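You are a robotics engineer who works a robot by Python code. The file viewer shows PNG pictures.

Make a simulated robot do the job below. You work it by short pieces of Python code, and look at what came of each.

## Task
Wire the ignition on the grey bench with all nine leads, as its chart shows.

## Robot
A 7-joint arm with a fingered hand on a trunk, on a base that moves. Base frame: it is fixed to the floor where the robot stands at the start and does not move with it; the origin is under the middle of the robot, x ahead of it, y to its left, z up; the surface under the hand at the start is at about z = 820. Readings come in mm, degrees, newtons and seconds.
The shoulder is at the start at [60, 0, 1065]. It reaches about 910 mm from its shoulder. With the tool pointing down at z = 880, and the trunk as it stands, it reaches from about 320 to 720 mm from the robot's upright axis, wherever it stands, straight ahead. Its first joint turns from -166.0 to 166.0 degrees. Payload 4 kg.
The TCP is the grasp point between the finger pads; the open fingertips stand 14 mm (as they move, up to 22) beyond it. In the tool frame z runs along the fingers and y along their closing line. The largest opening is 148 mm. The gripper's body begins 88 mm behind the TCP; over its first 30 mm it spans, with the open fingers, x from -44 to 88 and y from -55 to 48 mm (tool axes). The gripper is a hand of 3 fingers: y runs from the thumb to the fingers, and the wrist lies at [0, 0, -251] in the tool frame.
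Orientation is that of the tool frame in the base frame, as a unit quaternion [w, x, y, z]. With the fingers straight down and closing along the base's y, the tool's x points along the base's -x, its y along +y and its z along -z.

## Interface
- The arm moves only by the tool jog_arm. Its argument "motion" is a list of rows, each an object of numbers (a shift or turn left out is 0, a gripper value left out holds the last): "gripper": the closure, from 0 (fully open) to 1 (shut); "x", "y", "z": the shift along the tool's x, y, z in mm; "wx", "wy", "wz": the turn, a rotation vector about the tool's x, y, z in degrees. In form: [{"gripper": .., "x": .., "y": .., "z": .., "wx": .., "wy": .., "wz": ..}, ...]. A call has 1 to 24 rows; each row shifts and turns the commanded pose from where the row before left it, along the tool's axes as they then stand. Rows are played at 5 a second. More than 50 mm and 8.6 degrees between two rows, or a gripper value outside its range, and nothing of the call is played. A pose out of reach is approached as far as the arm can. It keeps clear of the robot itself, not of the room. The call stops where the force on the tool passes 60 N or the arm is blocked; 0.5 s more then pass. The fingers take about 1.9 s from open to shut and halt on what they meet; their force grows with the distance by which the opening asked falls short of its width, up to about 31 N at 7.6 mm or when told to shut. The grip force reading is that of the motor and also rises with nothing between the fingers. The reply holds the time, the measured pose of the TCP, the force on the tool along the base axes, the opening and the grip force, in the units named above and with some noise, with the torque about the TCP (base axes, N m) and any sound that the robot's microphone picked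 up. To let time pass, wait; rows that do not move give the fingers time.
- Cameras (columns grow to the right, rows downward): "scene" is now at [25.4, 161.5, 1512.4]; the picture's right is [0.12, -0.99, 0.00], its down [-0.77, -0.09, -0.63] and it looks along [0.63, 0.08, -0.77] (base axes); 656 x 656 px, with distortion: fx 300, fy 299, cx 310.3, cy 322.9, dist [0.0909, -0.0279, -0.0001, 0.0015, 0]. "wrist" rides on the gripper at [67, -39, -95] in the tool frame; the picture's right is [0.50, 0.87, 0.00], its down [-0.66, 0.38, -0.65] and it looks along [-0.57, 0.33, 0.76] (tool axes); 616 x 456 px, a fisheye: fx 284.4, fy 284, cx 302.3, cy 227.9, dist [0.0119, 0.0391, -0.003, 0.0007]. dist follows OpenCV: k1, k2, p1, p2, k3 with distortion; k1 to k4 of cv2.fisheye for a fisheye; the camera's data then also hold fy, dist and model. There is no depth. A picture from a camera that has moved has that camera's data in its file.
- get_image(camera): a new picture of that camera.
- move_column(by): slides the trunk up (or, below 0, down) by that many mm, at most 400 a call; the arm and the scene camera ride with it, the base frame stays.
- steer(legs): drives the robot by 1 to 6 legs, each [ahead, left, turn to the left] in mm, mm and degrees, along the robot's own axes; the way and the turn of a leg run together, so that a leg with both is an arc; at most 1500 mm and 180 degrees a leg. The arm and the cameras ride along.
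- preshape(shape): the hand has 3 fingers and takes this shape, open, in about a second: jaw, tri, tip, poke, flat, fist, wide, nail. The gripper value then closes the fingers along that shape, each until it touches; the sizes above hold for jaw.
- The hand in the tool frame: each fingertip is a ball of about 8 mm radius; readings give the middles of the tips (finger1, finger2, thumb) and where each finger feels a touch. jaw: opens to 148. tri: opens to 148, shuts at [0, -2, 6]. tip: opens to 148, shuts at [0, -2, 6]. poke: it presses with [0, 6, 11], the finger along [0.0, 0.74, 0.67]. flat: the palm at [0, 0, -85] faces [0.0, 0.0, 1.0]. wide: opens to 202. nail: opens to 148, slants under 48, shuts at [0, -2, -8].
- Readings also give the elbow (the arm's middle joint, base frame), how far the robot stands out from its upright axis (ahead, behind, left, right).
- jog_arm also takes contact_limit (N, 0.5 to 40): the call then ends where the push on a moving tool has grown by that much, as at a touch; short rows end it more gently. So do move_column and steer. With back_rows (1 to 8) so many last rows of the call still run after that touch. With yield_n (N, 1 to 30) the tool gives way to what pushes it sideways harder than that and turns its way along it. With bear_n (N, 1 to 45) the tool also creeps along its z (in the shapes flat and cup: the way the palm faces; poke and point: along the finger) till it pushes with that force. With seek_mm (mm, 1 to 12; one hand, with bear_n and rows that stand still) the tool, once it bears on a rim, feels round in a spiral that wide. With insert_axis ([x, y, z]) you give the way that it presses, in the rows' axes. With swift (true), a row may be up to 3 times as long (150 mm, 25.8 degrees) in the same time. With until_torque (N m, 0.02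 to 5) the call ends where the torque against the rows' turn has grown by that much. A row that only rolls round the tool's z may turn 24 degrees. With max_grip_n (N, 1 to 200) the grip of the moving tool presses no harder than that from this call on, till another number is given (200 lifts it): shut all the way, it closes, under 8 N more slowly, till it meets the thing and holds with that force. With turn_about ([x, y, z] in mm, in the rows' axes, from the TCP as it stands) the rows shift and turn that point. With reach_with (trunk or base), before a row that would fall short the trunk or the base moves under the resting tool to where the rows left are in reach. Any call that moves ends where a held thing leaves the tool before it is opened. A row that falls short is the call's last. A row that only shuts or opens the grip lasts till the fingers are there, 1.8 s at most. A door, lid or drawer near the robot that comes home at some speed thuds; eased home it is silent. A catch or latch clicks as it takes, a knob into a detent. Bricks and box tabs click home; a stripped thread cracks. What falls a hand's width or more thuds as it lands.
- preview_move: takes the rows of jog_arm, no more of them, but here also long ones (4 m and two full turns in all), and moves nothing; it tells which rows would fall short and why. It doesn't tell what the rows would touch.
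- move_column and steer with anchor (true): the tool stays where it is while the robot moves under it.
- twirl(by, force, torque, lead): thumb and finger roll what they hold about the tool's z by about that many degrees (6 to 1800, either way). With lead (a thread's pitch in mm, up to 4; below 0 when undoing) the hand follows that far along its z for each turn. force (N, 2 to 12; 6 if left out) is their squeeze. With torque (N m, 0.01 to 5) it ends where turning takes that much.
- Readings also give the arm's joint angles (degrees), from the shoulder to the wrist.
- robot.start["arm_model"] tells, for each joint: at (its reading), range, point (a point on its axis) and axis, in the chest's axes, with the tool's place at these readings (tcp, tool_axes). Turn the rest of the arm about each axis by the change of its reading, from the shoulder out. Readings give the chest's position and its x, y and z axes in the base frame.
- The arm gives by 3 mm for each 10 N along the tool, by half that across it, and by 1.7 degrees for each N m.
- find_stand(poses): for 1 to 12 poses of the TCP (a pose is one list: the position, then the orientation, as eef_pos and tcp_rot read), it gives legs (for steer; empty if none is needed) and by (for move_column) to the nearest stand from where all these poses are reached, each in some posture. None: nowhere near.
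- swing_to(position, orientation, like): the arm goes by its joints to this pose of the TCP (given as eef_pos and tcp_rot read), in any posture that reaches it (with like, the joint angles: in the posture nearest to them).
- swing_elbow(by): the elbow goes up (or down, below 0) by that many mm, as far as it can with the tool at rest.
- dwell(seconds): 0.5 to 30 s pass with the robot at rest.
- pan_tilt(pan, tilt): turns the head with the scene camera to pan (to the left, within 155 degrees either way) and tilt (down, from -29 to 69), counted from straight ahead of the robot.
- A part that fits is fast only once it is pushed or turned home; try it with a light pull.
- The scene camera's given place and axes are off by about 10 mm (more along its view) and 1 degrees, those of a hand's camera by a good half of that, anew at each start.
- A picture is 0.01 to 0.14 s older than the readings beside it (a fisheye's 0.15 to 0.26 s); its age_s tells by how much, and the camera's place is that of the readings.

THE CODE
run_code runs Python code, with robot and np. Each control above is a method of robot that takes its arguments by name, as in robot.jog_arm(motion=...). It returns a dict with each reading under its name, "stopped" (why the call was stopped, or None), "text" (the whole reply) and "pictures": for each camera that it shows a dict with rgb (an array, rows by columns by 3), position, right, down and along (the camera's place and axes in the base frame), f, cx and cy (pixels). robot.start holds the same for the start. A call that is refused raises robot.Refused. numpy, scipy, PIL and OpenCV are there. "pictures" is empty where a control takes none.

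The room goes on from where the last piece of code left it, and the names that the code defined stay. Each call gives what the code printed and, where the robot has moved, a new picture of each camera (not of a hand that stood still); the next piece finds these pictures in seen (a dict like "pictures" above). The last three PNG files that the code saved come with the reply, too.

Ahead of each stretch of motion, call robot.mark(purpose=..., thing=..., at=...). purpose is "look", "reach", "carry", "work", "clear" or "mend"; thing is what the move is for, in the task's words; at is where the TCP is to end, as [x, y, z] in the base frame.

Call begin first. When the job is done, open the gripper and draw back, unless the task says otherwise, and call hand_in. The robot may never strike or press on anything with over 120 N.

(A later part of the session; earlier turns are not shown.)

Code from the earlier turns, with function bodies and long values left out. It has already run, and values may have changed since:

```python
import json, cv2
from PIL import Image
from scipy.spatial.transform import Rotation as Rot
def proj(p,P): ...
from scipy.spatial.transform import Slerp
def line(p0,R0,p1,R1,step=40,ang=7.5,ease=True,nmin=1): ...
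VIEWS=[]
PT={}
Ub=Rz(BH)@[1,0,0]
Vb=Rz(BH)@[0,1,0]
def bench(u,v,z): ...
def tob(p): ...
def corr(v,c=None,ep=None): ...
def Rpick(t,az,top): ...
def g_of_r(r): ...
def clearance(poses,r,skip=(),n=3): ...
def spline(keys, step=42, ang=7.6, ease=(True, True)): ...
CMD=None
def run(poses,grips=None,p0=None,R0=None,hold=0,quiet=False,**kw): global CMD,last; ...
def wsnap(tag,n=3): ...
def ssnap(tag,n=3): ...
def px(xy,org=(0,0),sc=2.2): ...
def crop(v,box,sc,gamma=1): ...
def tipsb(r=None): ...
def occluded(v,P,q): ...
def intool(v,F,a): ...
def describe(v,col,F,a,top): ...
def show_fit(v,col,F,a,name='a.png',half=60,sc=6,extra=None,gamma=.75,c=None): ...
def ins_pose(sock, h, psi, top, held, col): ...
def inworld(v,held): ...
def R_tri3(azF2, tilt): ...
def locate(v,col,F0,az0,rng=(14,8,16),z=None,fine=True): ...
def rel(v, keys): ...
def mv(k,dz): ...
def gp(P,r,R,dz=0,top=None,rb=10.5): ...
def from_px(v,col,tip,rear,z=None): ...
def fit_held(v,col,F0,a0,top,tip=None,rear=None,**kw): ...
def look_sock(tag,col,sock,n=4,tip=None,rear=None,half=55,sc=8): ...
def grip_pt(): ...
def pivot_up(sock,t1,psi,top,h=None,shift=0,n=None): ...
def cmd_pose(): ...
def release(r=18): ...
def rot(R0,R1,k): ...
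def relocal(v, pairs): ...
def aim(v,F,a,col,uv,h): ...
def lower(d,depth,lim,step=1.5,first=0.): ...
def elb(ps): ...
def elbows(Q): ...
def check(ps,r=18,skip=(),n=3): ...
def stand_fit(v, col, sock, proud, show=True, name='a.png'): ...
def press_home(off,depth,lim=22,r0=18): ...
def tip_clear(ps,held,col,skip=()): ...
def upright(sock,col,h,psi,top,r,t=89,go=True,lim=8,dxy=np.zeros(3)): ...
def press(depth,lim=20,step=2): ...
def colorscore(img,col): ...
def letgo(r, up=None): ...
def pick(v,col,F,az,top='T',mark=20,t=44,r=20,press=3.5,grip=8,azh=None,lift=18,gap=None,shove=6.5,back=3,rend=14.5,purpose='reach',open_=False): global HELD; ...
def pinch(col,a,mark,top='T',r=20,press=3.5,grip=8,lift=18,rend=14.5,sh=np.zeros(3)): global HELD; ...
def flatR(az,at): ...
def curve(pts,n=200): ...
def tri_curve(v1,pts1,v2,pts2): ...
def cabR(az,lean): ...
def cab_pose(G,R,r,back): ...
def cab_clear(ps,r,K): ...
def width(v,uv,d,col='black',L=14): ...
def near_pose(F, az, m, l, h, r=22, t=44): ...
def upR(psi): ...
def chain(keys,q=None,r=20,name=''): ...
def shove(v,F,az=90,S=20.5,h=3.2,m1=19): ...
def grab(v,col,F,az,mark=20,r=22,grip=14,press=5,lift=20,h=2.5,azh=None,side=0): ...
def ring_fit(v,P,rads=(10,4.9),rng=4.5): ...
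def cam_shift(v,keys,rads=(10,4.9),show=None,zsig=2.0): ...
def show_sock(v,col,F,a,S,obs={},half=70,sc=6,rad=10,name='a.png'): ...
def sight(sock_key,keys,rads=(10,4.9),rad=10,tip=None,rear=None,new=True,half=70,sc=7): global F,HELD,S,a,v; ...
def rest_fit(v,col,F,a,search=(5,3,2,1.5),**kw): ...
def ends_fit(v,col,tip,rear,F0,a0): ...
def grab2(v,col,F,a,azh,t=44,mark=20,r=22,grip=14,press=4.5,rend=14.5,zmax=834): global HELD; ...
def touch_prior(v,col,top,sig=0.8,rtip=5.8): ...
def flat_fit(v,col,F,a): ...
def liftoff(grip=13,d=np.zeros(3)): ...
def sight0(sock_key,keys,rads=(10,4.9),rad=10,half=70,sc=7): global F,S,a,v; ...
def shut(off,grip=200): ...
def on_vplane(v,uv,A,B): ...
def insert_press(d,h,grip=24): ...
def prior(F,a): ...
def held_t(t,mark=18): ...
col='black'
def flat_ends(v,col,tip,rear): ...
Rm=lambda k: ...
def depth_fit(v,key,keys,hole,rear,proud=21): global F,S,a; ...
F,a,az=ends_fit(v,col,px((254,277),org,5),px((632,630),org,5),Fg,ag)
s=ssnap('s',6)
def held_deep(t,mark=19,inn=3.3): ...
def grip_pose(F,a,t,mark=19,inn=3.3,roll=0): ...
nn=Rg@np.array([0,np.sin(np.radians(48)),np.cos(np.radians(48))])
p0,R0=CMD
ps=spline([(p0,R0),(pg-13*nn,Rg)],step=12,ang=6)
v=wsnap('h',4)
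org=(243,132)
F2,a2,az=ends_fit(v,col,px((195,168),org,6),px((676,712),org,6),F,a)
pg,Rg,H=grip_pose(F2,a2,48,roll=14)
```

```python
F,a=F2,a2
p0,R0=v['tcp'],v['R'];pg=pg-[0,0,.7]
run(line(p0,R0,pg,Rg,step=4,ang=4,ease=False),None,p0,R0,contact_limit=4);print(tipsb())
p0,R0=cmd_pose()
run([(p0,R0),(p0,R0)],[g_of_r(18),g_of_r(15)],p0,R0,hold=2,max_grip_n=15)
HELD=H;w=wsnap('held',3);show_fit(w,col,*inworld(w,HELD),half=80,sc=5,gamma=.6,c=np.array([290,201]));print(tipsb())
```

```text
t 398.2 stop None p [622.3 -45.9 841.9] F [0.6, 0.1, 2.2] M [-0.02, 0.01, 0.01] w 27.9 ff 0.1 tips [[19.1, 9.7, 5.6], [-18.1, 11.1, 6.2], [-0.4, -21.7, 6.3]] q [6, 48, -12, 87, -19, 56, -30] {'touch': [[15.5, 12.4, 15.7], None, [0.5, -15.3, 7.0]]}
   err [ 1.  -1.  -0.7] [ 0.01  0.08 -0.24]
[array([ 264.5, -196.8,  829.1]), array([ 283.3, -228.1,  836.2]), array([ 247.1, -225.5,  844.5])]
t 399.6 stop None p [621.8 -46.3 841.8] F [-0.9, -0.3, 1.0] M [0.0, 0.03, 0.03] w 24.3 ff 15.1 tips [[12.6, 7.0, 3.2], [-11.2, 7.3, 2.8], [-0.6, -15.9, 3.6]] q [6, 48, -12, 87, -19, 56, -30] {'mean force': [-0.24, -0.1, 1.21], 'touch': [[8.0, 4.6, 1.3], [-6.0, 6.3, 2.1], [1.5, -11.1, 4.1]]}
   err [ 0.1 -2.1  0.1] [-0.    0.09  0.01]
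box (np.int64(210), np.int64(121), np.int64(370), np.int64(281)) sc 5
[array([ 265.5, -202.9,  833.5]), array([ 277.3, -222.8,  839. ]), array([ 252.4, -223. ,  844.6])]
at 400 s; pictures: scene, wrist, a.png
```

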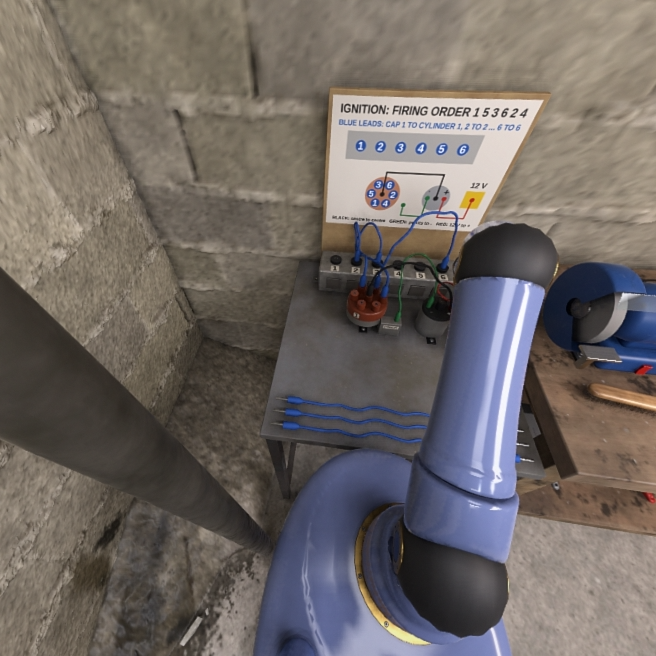

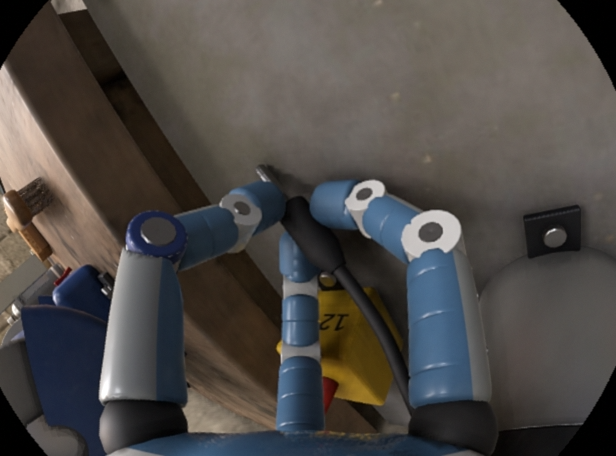

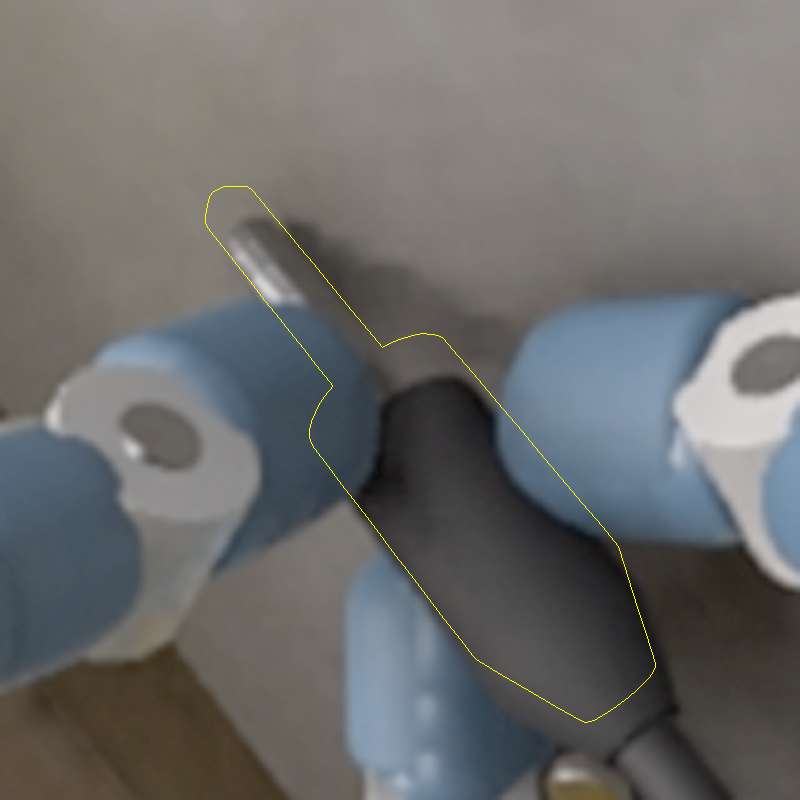

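```python
org=(210,121)
Fh,ah=fit_held(w,col,*inworld(w,HELD),'T',tip=px((247,228),org,5),rear=px((645,738),org,5));show_fit(w,col,Fh,ah,half=80,sc=5,gamma=.6,c=np.array([290,201]));print(tob(Fh),tob(Fh+30*ah),np.degrees(np.arcsin(-ah[2])))
```

```text
(63, 0.41) F_tool [ 0.3 -6.  10.1] t 50.4 skew 0.6 marks [13.7, 14.0, -1.3] dist [13.4, 12.9, 11.8]
box (np.int64(210), np.int64(121), np.int64(370), np.int64(281)) sc 5
[ 258.81 -220.78  834.85] [ 237.33 -236.75  821.3 ] 26.858460585350056
at 400 s; pictures: a.png
```

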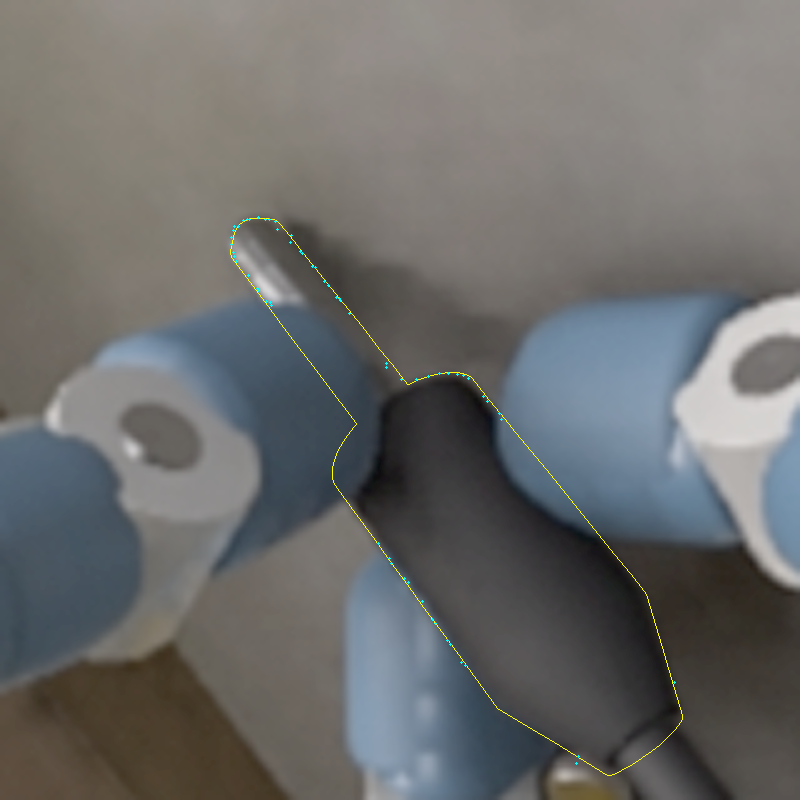

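```python
robot.mark(purpose='mend',thing='black lead: shift the grip back along the boot',at=list(CMD[0]-4*ah))
p0,R0=CMD
run([(p0,R0),(p0-4*ah-1.5*nn,R0)],[g_of_r(20)]*2,p0,R0,hold=2)
v=wsnap('h',4);F,a,az=rest_fit(v,col,Fh,ah,search=(6,4,3,2,1.5));show_fit(v,col,F,a,half=80,sc=5,gamma=.6,c=np.array([290,201]));describe(v,col,F,a,'T')
```

```text
t 400.9 stop None p [624.  -42.3 843.2] F [-0.2, 0.0, -0.3] M [-0.01, -0.01, -0.01] w 24.9 ff 0.1 tips [[14.0, 6.9, 2.7], [-11.3, 6.9, 2.2], [0.0, -17.0, 4.4]] q [6, 48, -12, 86, -19, 56, -30] {'mean force': [-0.31, 0.14, -0.01], 'touch': [[8.2, 3.9, 0.6], [-6.0, 5.3, 2.6], [1.2, -11.5, 5.8]]}
   err [-0.3  0.2 -1.6] [-0.03 -0.07  0.08]
(54, 0.71) F [ 260.6 -215.2  837.3] az -128.4 pitch 32.6 mid z 847.5
box (np.int64(210), np.int64(121), np.int64(370), np.int64(281)) sc 5
F_tool [ 1.  -5.5  8.6] t 59.9 skew 11.0 marks [13.6, 9.2, -2.3] dist [13.1, 16.2, 12.0]
at 401 s; pictures: scene, wrist, a.png
```

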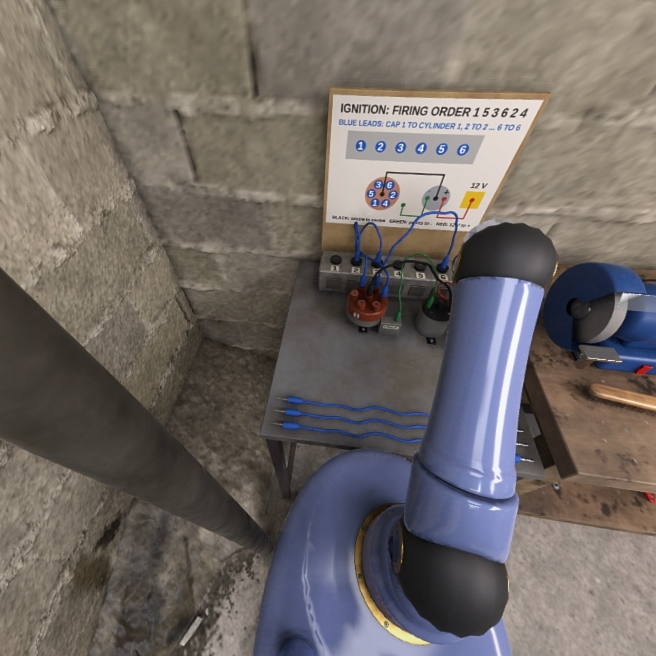

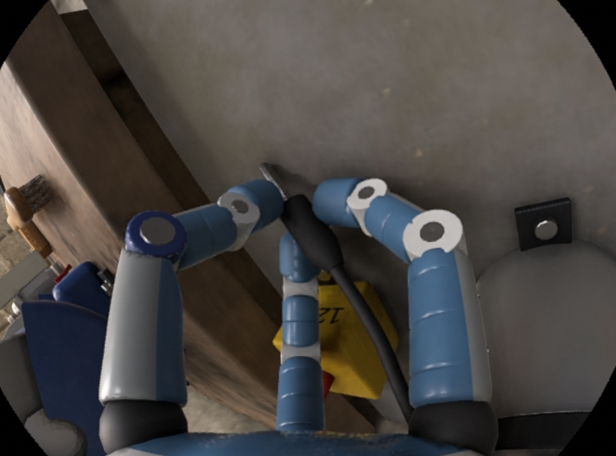

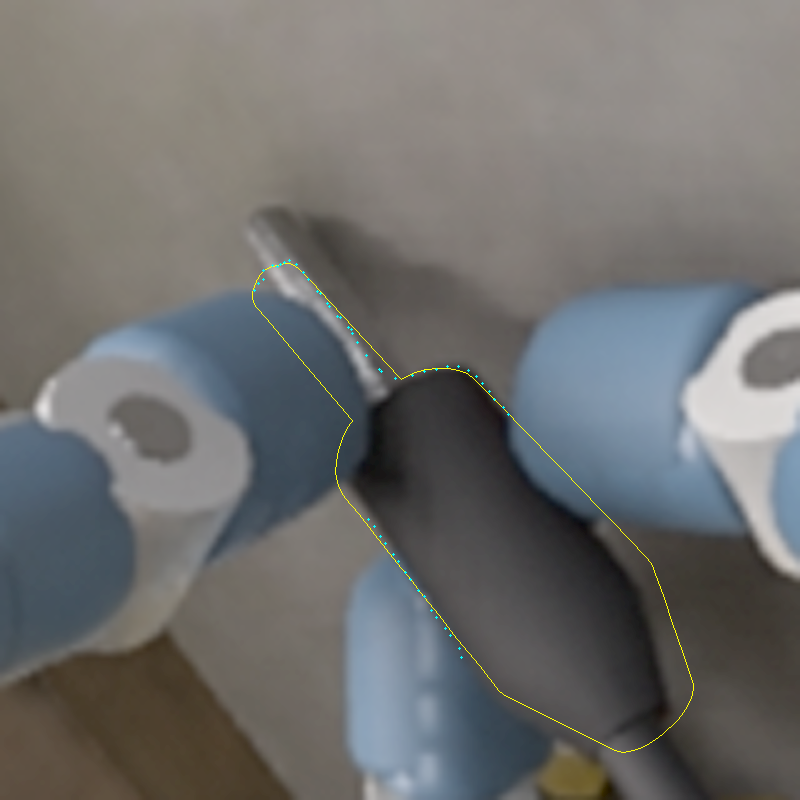

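```python
p0,R0=CMD;hdir=ah*[1,1,0]/np.linalg.norm(ah[:2])
p1=p0+22*hdir
robot.mark(purpose='mend',thing='black lead: slide the plug clear of the 12 V block and regrip',at=list(p1))
run([(p0,R0),(p0+8*hdir,R0),(p0+17*hdir,R0),(p1,R0),(p1,R0),(p1-1*nn,R0),(p1-3*ah-2*nn,R0)],[g_of_r(16)]*4+[g_of_r(24)]*3,p0,R0,hold=2,max_grip_n=12)
v=wsnap('h',4);show_fit(v,col,Fh+18*hdir,ah,half=80,sc=5,gamma=.6,c=np.array([290,201]));
```

```text
t 403.7 stop None p [606.9 -51.9 847.3] F [-0.7, 0.7, -0.6] M [-0.02, 0.01, 0.01] w 31.2 ff 0.0 tips [[20.5, 12.6, 6.5], [-19.8, 10.8, 4.8], [-0.1, -23.0, 6.3]] q [7, 46, -13, 90, -19, 54, -31] {'mean force': [-0.13, 0.14, 0.28]}
   err [ 0.8 -0.8 -0.6] [-0.06 -0.05  0.11]
box (np.int64(210), np.int64(121), np.int64(370), np.int64(281)) sc 5
at 404 s; pictures: scene, wrist, a.png
```

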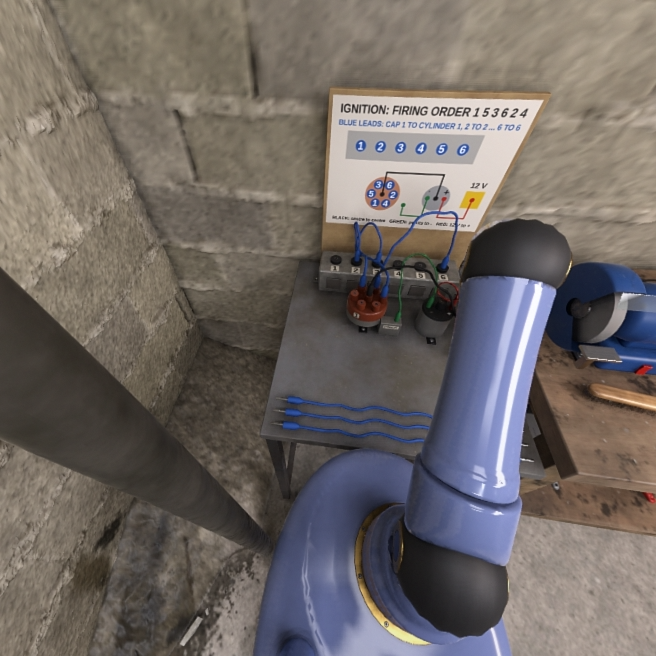

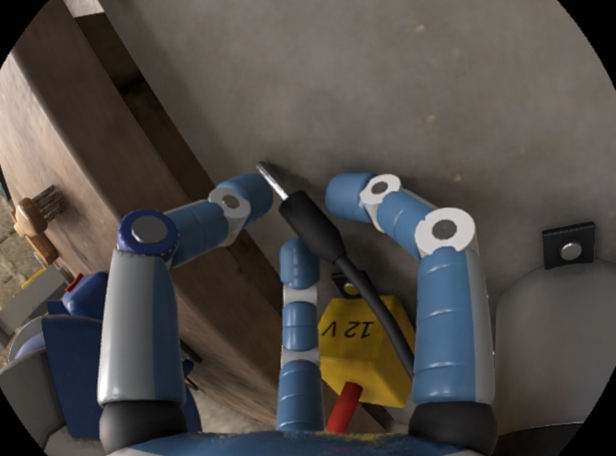

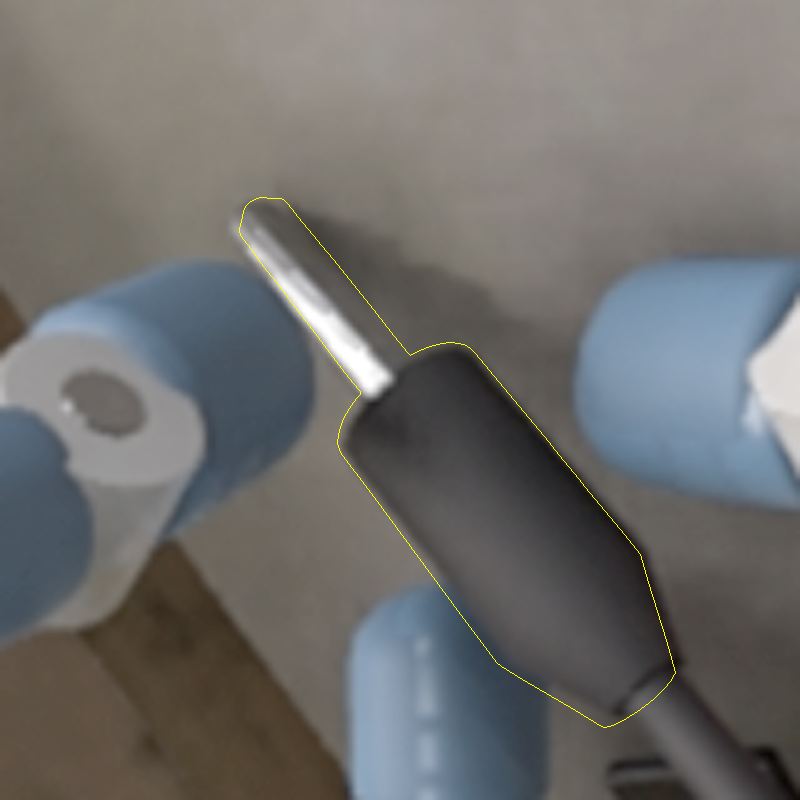

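```python
org=(210,121)
F,a,az=ends_fit(v,col,px((250,212),org,5),px((650,694),org,5),Fh+18*hdir,ah);show_fit(v,col,F,a,half=80,sc=5,gamma=.6,c=np.array([290,201]));describe(v,col,F,a,'T')
for t,roll in ((52,12),(55,12),(57,14)):
    pg,Rg,H=grip_pose(F,a,t,mark=22,inn=2.8,roll=roll);print(t,clearance([(pg,Rg)],23,(),4),(tob(pg)-tob(v['tcp'])).round(1))
```

```text
(95, 0.28) F [ 245.4 -232.6  833.4] az -144.8 pitch 23.8 mid z 841.1
box (np.int64(210), np.int64(121), np.int64(370), np.int64(281)) sc 5
F_tool [-1.5 -4.5 17.7] t 47.0 skew -0.0 marks [19.8, 19.9, -4.3] dist [22.5, 18.5, 21.3]
52 [('v12b', (4.4, 0, 20)), ('table', (4.6, 0, 8)), ('plplus', (11.6, 0, 25)), ('coilb', (14.3, 0, 24))] [ 6.2  1.  -2. ]
55 [('v12b', (1.8, 0, 20)), ('plplus', (4.4, 0, 25)), ('table', (4.5, 0, 8)), ('coilb', (8.6, 0, 24))] [ 6.4  1.2 -1.7]
57 [('plplus', (-0.4, 0, 25)), ('v12b', (1.5, 0, 20)), ('table', (3.8, 0, 8)), ('coilb', (4.0, 0, 24))] [ 6.5  1.5 -1.6]
at 404 s; pictures: a.png
```

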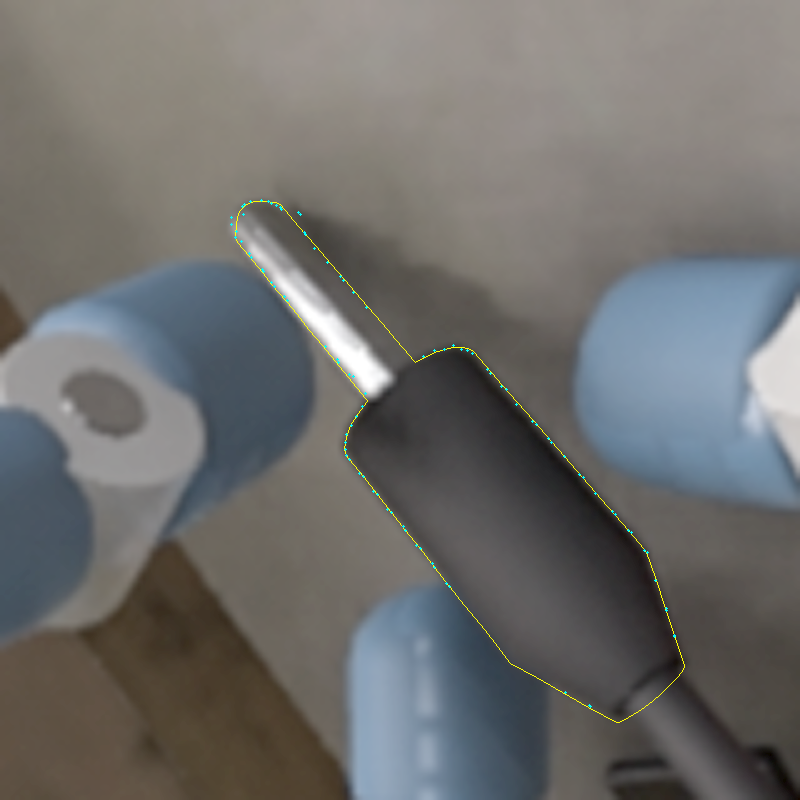

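```python
pg,Rg,H=grip_pose(F,a,53,mark=21.5,inn=2.3,roll=13)
p0,R0=v['tcp'],v['R']
robot.mark(purpose='reach',thing='black lead, other plug',at=list(pg))
ps=line(p0,R0,pg,Rg,step=4,ang=3,ease=False)
run(ps+[(pg,Rg)]*2,[g_of_r(22.5)]*len(ps)+[g_of_r(18),g_of_r(15)],p0,R0,hold=2,max_grip_n=15)
HELD=H;w=wsnap('held',3);show_fit(w,col,*inworld(w,HELD),half=80,sc=5,gamma=.6,c=np.array([290,201]));print(tipsb())
```

```text
t 406.0 stop None p [613.5 -49.5 845.8] F [-0.1, 0.9, 1.3] M [-0.03, 0.06, -0.03] w 20.9 ff 15.8 tips [[12.8, 6.8, 4.7], [-12.2, 5.5, 3.4], [0.0, -13.8, 4.1]] q [6, 51, -13, 83, -20, 62, -31] {'mean force': [-0.45, -0.5, 1.2], 'touch': [[8.5, 4.9, 2.2], [-7.3, 5.9, 3.1], [1.4, -9.8, 6.4]]}
   err [1.  2.5 0.1] [ 0.05 -0.12  0.08]
box (np.int64(210), np.int64(121), np.int64(370), np.int64(281)) sc 5
[array([ 256.5, -208.3,  835.9]), array([ 268.1, -229.4,  842.8]), array([ 246.2, -226.2,  848.7])]
at 406 s; pictures: scene, wrist, a.png
```

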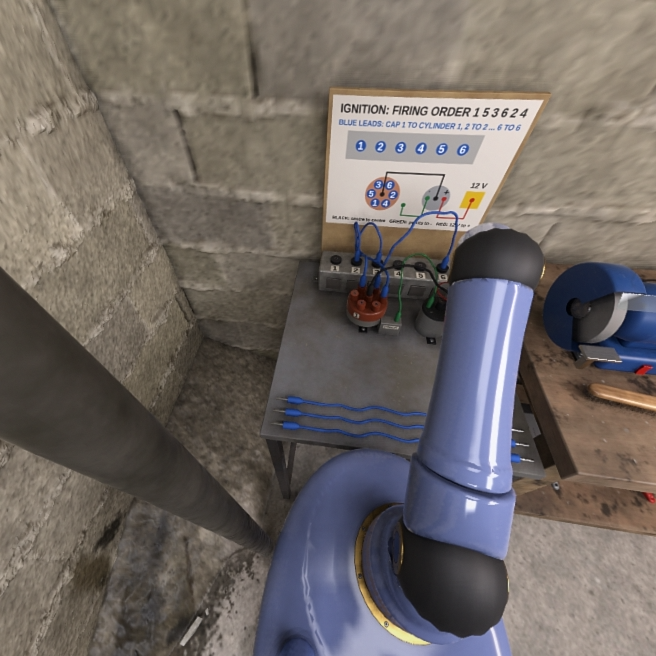

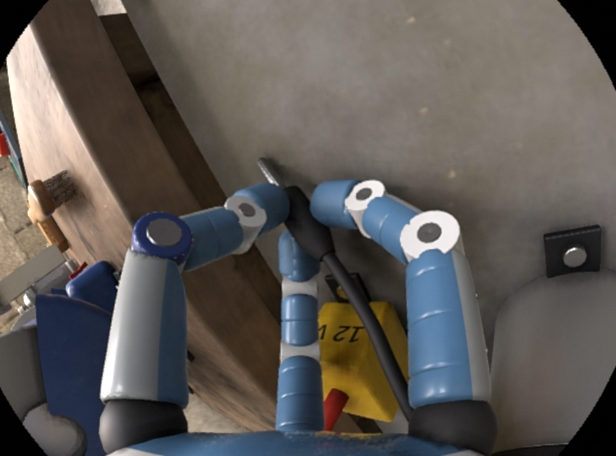

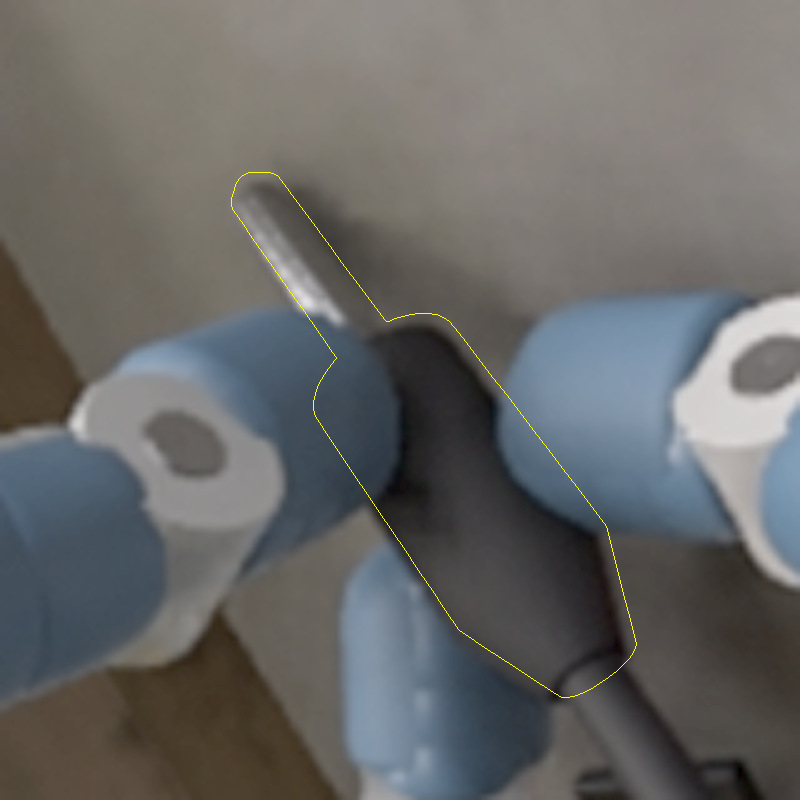

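```python
Fh,ah=fit_held(w,col,*inworld(w,HELD),'T',tip=px((252,192),org,5),rear=px((588,676),org,5));show_fit(w,col,Fh,ah,half=80,sc=5,gamma=.6,c=np.array([290,201]));HELD=intool(w,Fh,ah)
for t in (54,66):
  for psi in (150,165,180,195,210,225):
    H=held_deep(t,20);p2,R2=ins_pose(PT['coil'],-30,psi,'T',H,col);print(t,psi,clearance([(p2,R2)],14,('twcoil',),3),clearance([(p2,R2)],23,('twcoil',),3)[:2])
vv=[x for x in VIEWS if x['cam']=='wrist'][-6];print(vv['tag'],tob(vv['tcp']))
```

```text
(61, 0.34) F_tool [-0.5 -8.2 18. ] t 55.2 skew 0.7 marks [19.6, 19.7, 8.2] dist [13.9, 12.3, 12.6]
box (np.int64(210), np.int64(121), np.int64(370), np.int64(281)) sc 5
54 150 [('plplus', (3.9, 0, 16)), ('plminus', (9.8, 0, 1)), ('coilb', (23.3, 0, 0))] [('plplus', (2.3, 0, 16)), ('plminus', (10.7, 0, 0))]
54 165 [('plplus', (3.9, 0, 16)), ('plminus', (7.4, 0, 8)), ('coilb', (23.3, 0, 0))] [('plplus', (2.3, 0, 16)), ('plminus', (7.5, 0, 8))]
54 180 [('plminus', (5.0, 0, 8)), ('plplus', (5.2, 0, 16)), ('coilb', (23.3, 0, 0))] [('plminus', (3.7, 0, 8)), ('plplus', (3.8, 0, 16))]
54 195 [('plminus', (3.6, 0, 8)), ('plplus', (7.6, 0, 16)), ('coilb', (23.3, 0, 0))] [('plminus', (2.0, 0, 8)), ('plplus', (7.5, 0, 16))]
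54 210 [('plminus', (3.4, 0, 8)), ('plplus', (10.4, 0, 1)), ('coilb', (23.3, 0, 0))] [('plminus', (2.0, 0, 8)), ('plplus', (11.2, 0, 0))]
54 225 [('plminus', (4.6, 0, 8)), ('plplus', (4.9, 0, 1)), ('coilb', (23.3, 0, 0))] [('plminus', (3.0, 0, 8)), ('plplus', (6.3, 0, 0))]
66 150 [('plplus', (3.8, 0, 16)), ('plminus', (9.9, 0, 8)), ('coilb', (26.6, 0, 0))] [('plplus', (1.1, 0, 16)), ('plminus', (11.5, 0, 8))]
66 165 [('plplus', (3.7, 0, 16)), ('plminus', (7.0, 0, 8)), ('coilb', (26.6, 0, 0))] [('plplus', (1.1, 0, 16)), ('plminus', (6.7, 0, 8))]
66 180 [('plminus', (4.7, 0, 8)), ('plplus', (4.9, 0, 16)), ('coilb', (26.6, 0, 0))] [('plminus', (2.7, 0, 8)), ('plplus', (2.8, 0, 16))]
66 195 [('plminus', (3.4, 0, 8)), ('plplus', (7.1, 0, 16)), ('coilb', (26.6, 0, 0))] [('plminus', (0.8, 0, 8)), ('plplus', (6.7, 0, 16))]
66 210 [('plminus', (3.4, 0, 8)), ('plplus', (10.0, 0, 16)), ('coilb', (26.6, 0, 0))] [('plminus', (0.7, 0, 8)), ('plplus', (11.5, 0, 16))]
66 225 [('plminus', (4.7, 0, 8)), ('plplus', (6.2, 0, 1)), ('coilb', (26.6, 0, 0))] [('plminus', (1.9, 0, 8)), ('plplus', (6.5, 0, 0))]
h [ 255.83 -220.9   882.86]
at 406 s; pictures: a.png
```

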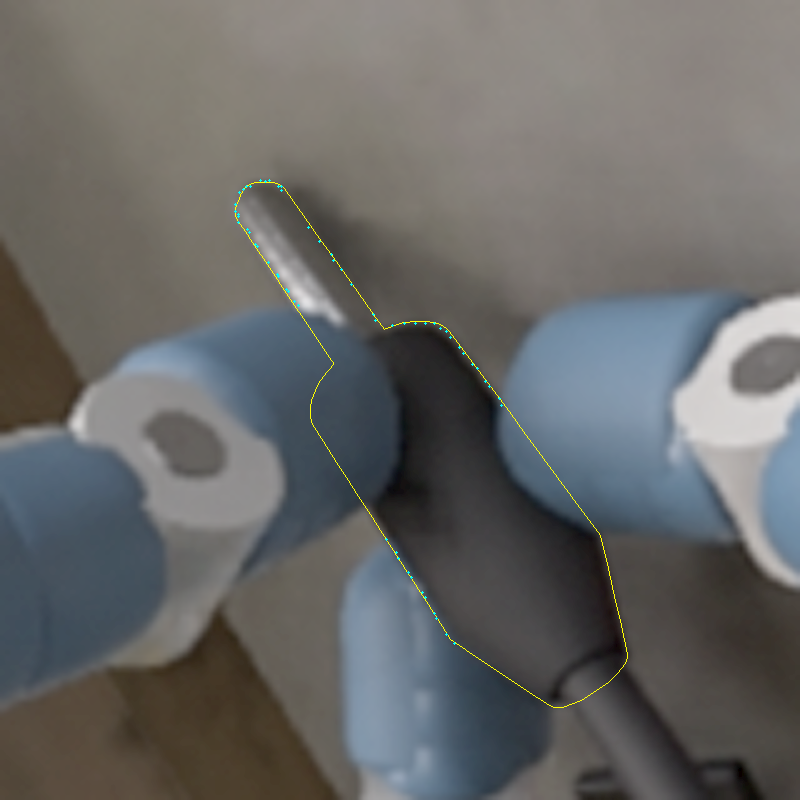

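```python
psi=200
p0,R0=CMD;p1,R1=ins_pose(PT['coil'],28,psi,'T',HELD,col)
sl=Slerp([0,1],Rot.from_matrix([R0,R1]));Rm=lambda k:sl([k]).as_matrix()[0]
keys=[(p0,R0),(p0+[0,0,25]+3*hdir,Rm(.03)),(bench(255,-208,935),Rm(.3)),(bench(295,-165,1005),Rm(.75)),(p1+[0,0,5]-14*Ub-8*Vb,Rm(.97)),(p1,R1)]
ps=spline(keys,step=36,ang=7);check(ps,14);print(tip_clear(ps[1:],HELD,col))
robot.mark(purpose='carry',thing='black lead to the centre of the coil',at=list(p1))
run(ps,[1]*len(ps),hold=2,max_grip_n=15)
v=wsnap('c',3);Image.fromarray(crop(v,(120,20,520,320),3,.55)).save('b.png')
show_fit(v,col,*inworld(v,HELD),half=80,sc=5,gamma=.5,c=np.array([290,201]));
```

```text
n 11 q end [ 33.  22.  11. 103.  35.  35. -69.   0.] qmin [  6.  19. -13.  84. -20.  35. -69.] qmax [ 33.  48.  11. 104.  35.  62. -32.   0.] pole min 381.0 end 395.0 elbow [ 332.  153. 1364.]
[('v12b', (22.6, 0, 20)), ('plplus', (23.3, 0, 24)), ('table', (25.8, 0, 8))]
[(28.0, 'twcoil', 9), (28.1, 'plminus', 9), (28.4, 'plplus', 9)]
t 409.0 stop None p [ 723.3   36.4 1007.3] F [1.0, -0.7, -0.6] M [0.03, -0.01, -0.04] w 20.3 ff 14.9 tips [[11.6, 7.2, 4.0], [-10.9, 7.8, 3.1], [0.9, -11.9, 2.3]] q [33, 22, 12, 102, 35, 35, -68] {'mean force': [0.22, -0.07, -0.34], 'touch': [[7.3, 5.1, 3.1], [-6.2, 6.1, 2.5], [1.9, -7.2, 5.4]]}
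   err [ 0.4 -1.2 -0. ] [ 0.16 -0.11  0.01]
box (np.int64(210), np.int64(121), np.int64(370), np.int64(281)) sc 5
at 409 s; pictures: scene, wrist, b.png, a.png
```

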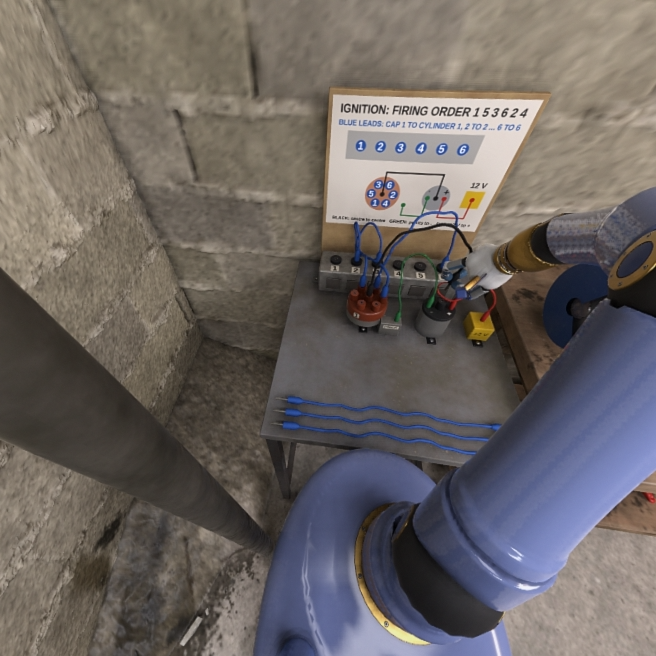

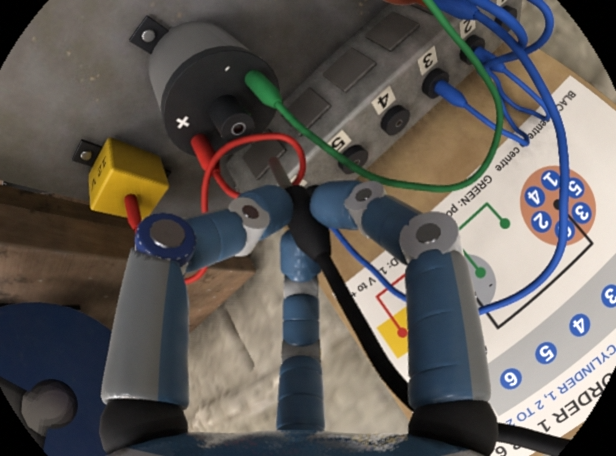

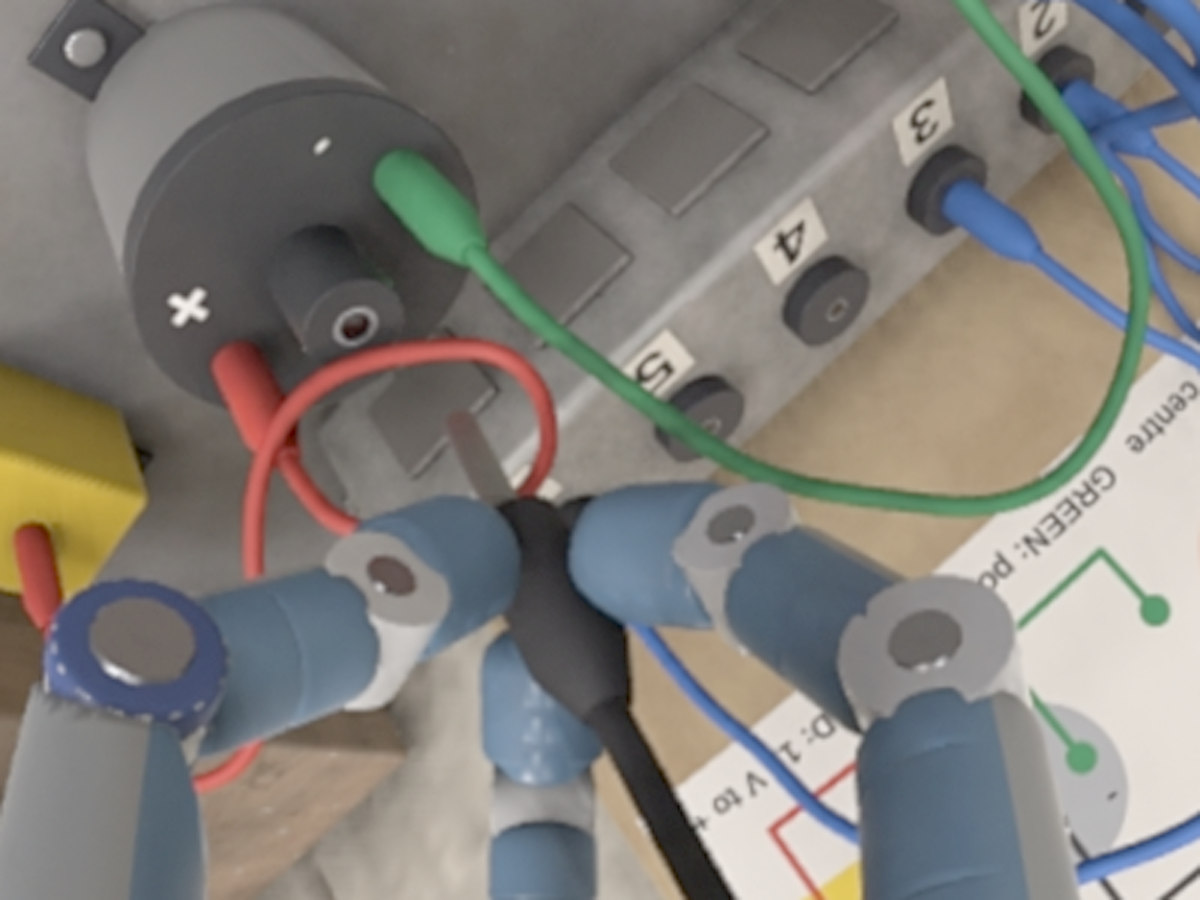

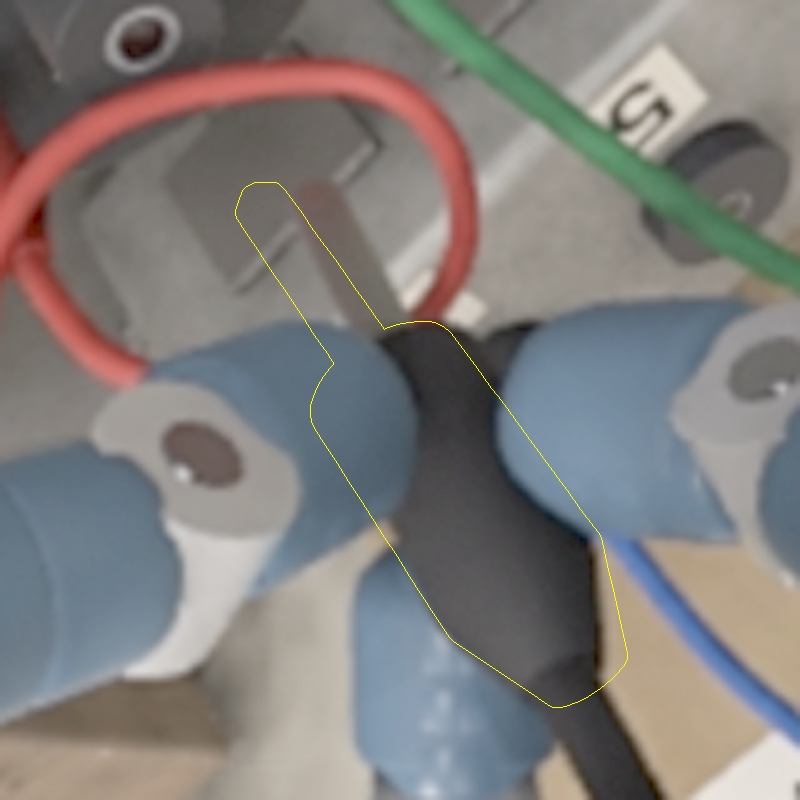

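```python
F,a=fit_held(v,col,*inworld(v,HELD),'T',tip=px((314,190),org,5),rear=px((565,680),org,5));HELD=intool(v,F,a);print(a)
show_fit(v,col,F,a,half=80,sc=5,gamma=.5,c=np.array([290,201]))
s2=ssnap('s',6);Image.fromarray(np.hstack([crop(s,(420,265,480,325),10,.6),crop(s2,(420,265,480,325),10,.6)])).save('b.png')
print(tob(v['position'])-tob(PT['coil']),tob(s['position'])-tob(PT['coil']))
```

```text
(69, 0.45) F_tool [ 0.3 -5.9 19.4] t 63.9 skew -0.4 marks [19.5, 20.8, 12.7] dist [12.5, 12.2, 12.9]
[ 0.15  0.05 -0.99]
box (np.int64(210), np.int64(121), np.int64(370), np.int64(281)) sc 5
[-106.21   31.14  133.28] [-578.19  287.17  581.68]
at 409 s; pictures: a.png, b.png
```

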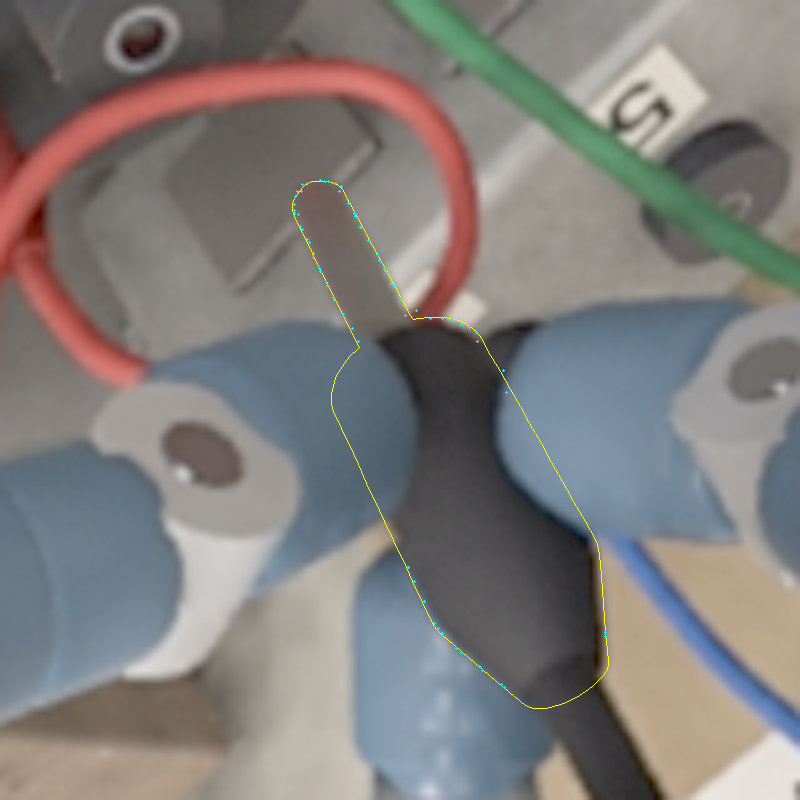

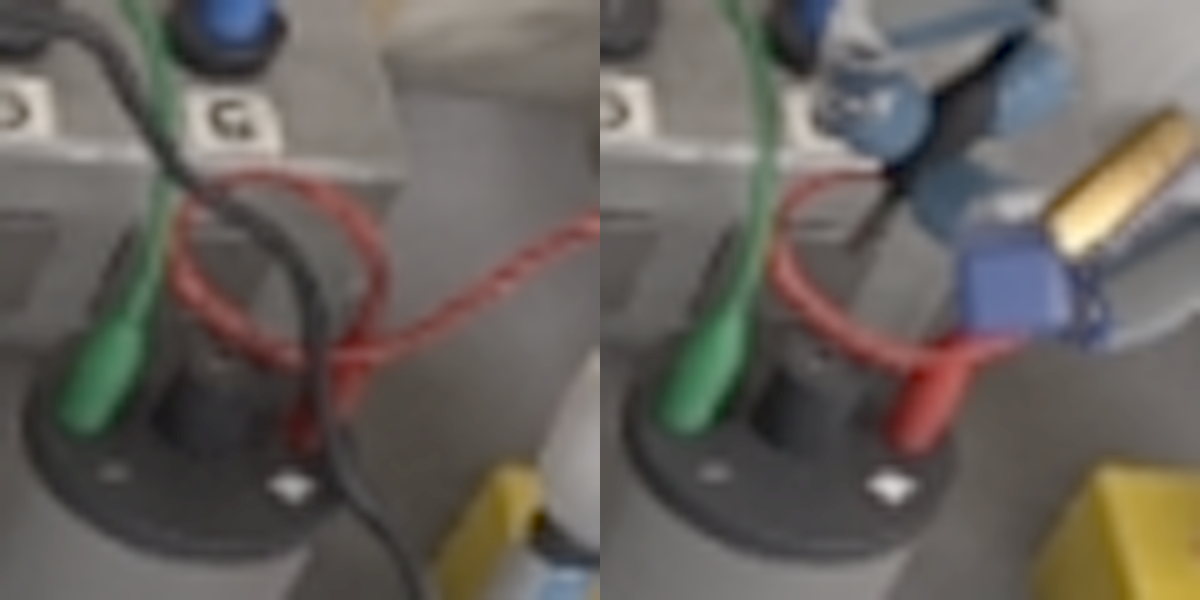

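```python
Image.fromarray(crop(vv,(480,330,616,456),7,.6)).save('a.png')
ring=[px(p,(120,20),3) for p in [(250,520),(262,460),(300,397),(350,367),(400,353),(460,349),(520,370),(545,420),(535,480)]]
pv=[px(p,(0,0),2) for p in [(1005,905),(1040,875),(1080,856),(1120,847),(1160,849)]]
RR=tri_curve(vv,pv,v,ring)
print('scene');RS=tri_curve(s2,[px((x-600,y),(420,265),10) for x,y in [(980,350),(920,358),(870,345),(820,315),(785,270),(783,220),(820,185)]],v,ring)
```

```text
[502. 452.] -> [ 350.4 -154.2  945.8] miss 0.0 j 2
[520. 437.] -> [ 473.9 -128.8  899.7] miss 0.1 j 193
[540. 428.] -> [ 346.8 -137.7  939. ] miss 0.0 j 39
[560. 423.] -> [ 346.5 -129.3  938.9] miss 0.1 j 56
[580. 424.] -> [ 348.8 -120.7  940.4] miss 0.0 j 75
scene
[458. 300.] -> [ 343.6 -144.5  947.9] miss 0.2 j 18
[452. 300.] -> [ 339.3 -129.9  947.7] miss 0.0 j 47
[447. 299.] -> [ 342.7 -118.8  947.3] miss 0.1 j 74
[442. 296.] -> [ 354.2 -109.3  945.1] miss 0.2 j 104
[438. 292.] -> [ 363.2 -100.   951.1] miss 0.2 j 135
[438. 287.] -> [375.6 -99.3 956.8] miss 0.0 j 163
[442. 283.] -> [ 382.2 -106.8  963.7] miss 0.0 j 187
at 409 s; pictures: a.png
```

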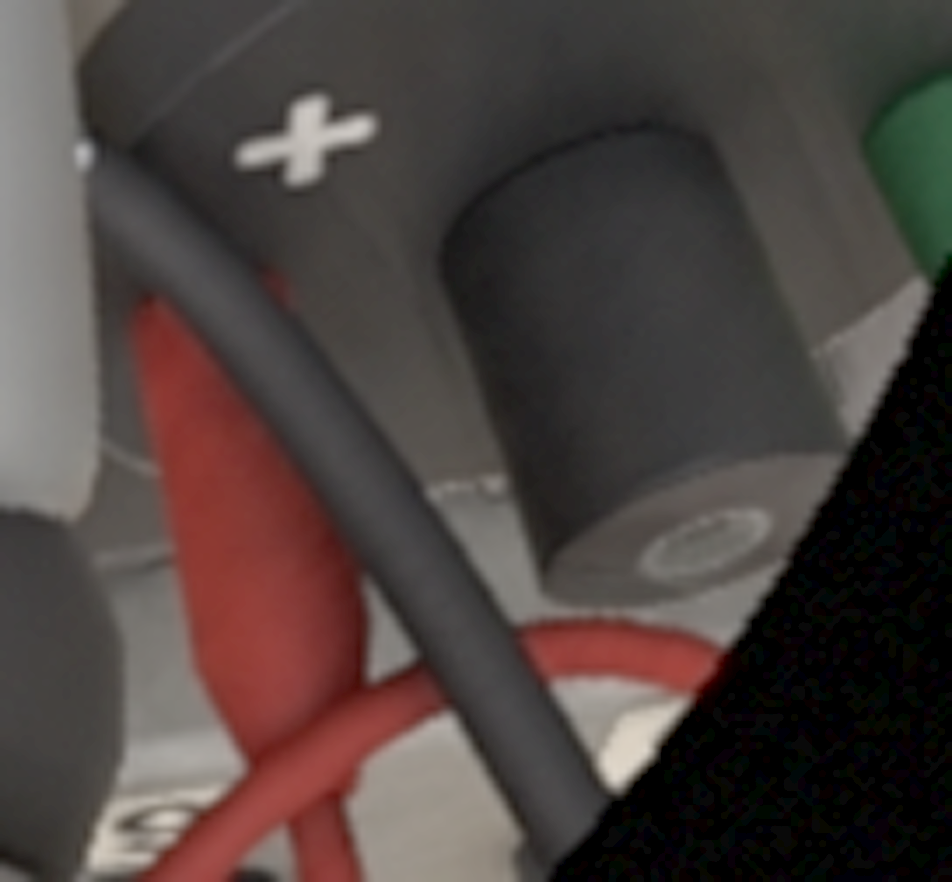

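```python
WV=[x for x in VIEWS if x['cam']=='wrist']
cands=[]
for i,x in enumerate(WV):
    if i<len(WV)-45: continue
    q=corr(x);uv=proj(q,PT['coil']+[0,0,15]);d=tob(x['position'])-tob(PT['coil'])
    if 20<uv[0]<600 and 20<uv[1]<430 and not occluded(x,np.array([PT['coil']+[0,0,12]]),q)[0]: cands.append(i);print(i,x['tag'],uv.round(0),d.round(0),np.linalg.norm(d).round(0))
ims=[]
for i in cands[-12:]:
    x=WV[i];uv=proj(corr(x),PT['coil']+[0,0,15]).astype(int);uv=np.clip(uv,40,[576,416]);im=crop(x,(uv[0]-40,uv[1]-40,uv[0]+40,uv[1]+40),4,.5).copy();cv2.putText(im,str(i),(5,20),0,.7,(255,255,0),2);ims.append(im)
while len(ims)%4: ims.append(ims[0]*0)
Image.fromarray(np.vstack([np.hstack(ims[i:i+4]) for i in range(0,len(ims),4)])).save('a.png')
```

```text
132 c [204. 206.] [-36. 307. 300.] 431.0
142 s [389. 184.] [ 64. 291.  93.] 312.0
143 s [390. 186.] [ 66. 292.  91.] 313.0
144 s [396. 192.] [ 66. 291.  82.] 310.0
145 s [398. 194.] [ 66. 292.  80.] 310.0
146 s [400. 196.] [ 65. 291.  79.] 309.0
147 up [398. 306.] [ 41. 265. 125.] 296.0
148 s [397. 308.] [ 42. 265. 123.] 295.0
157 c [251. 144.] [-106.   31.  133.] 173.0
at 409 s; pictures: a.png
```

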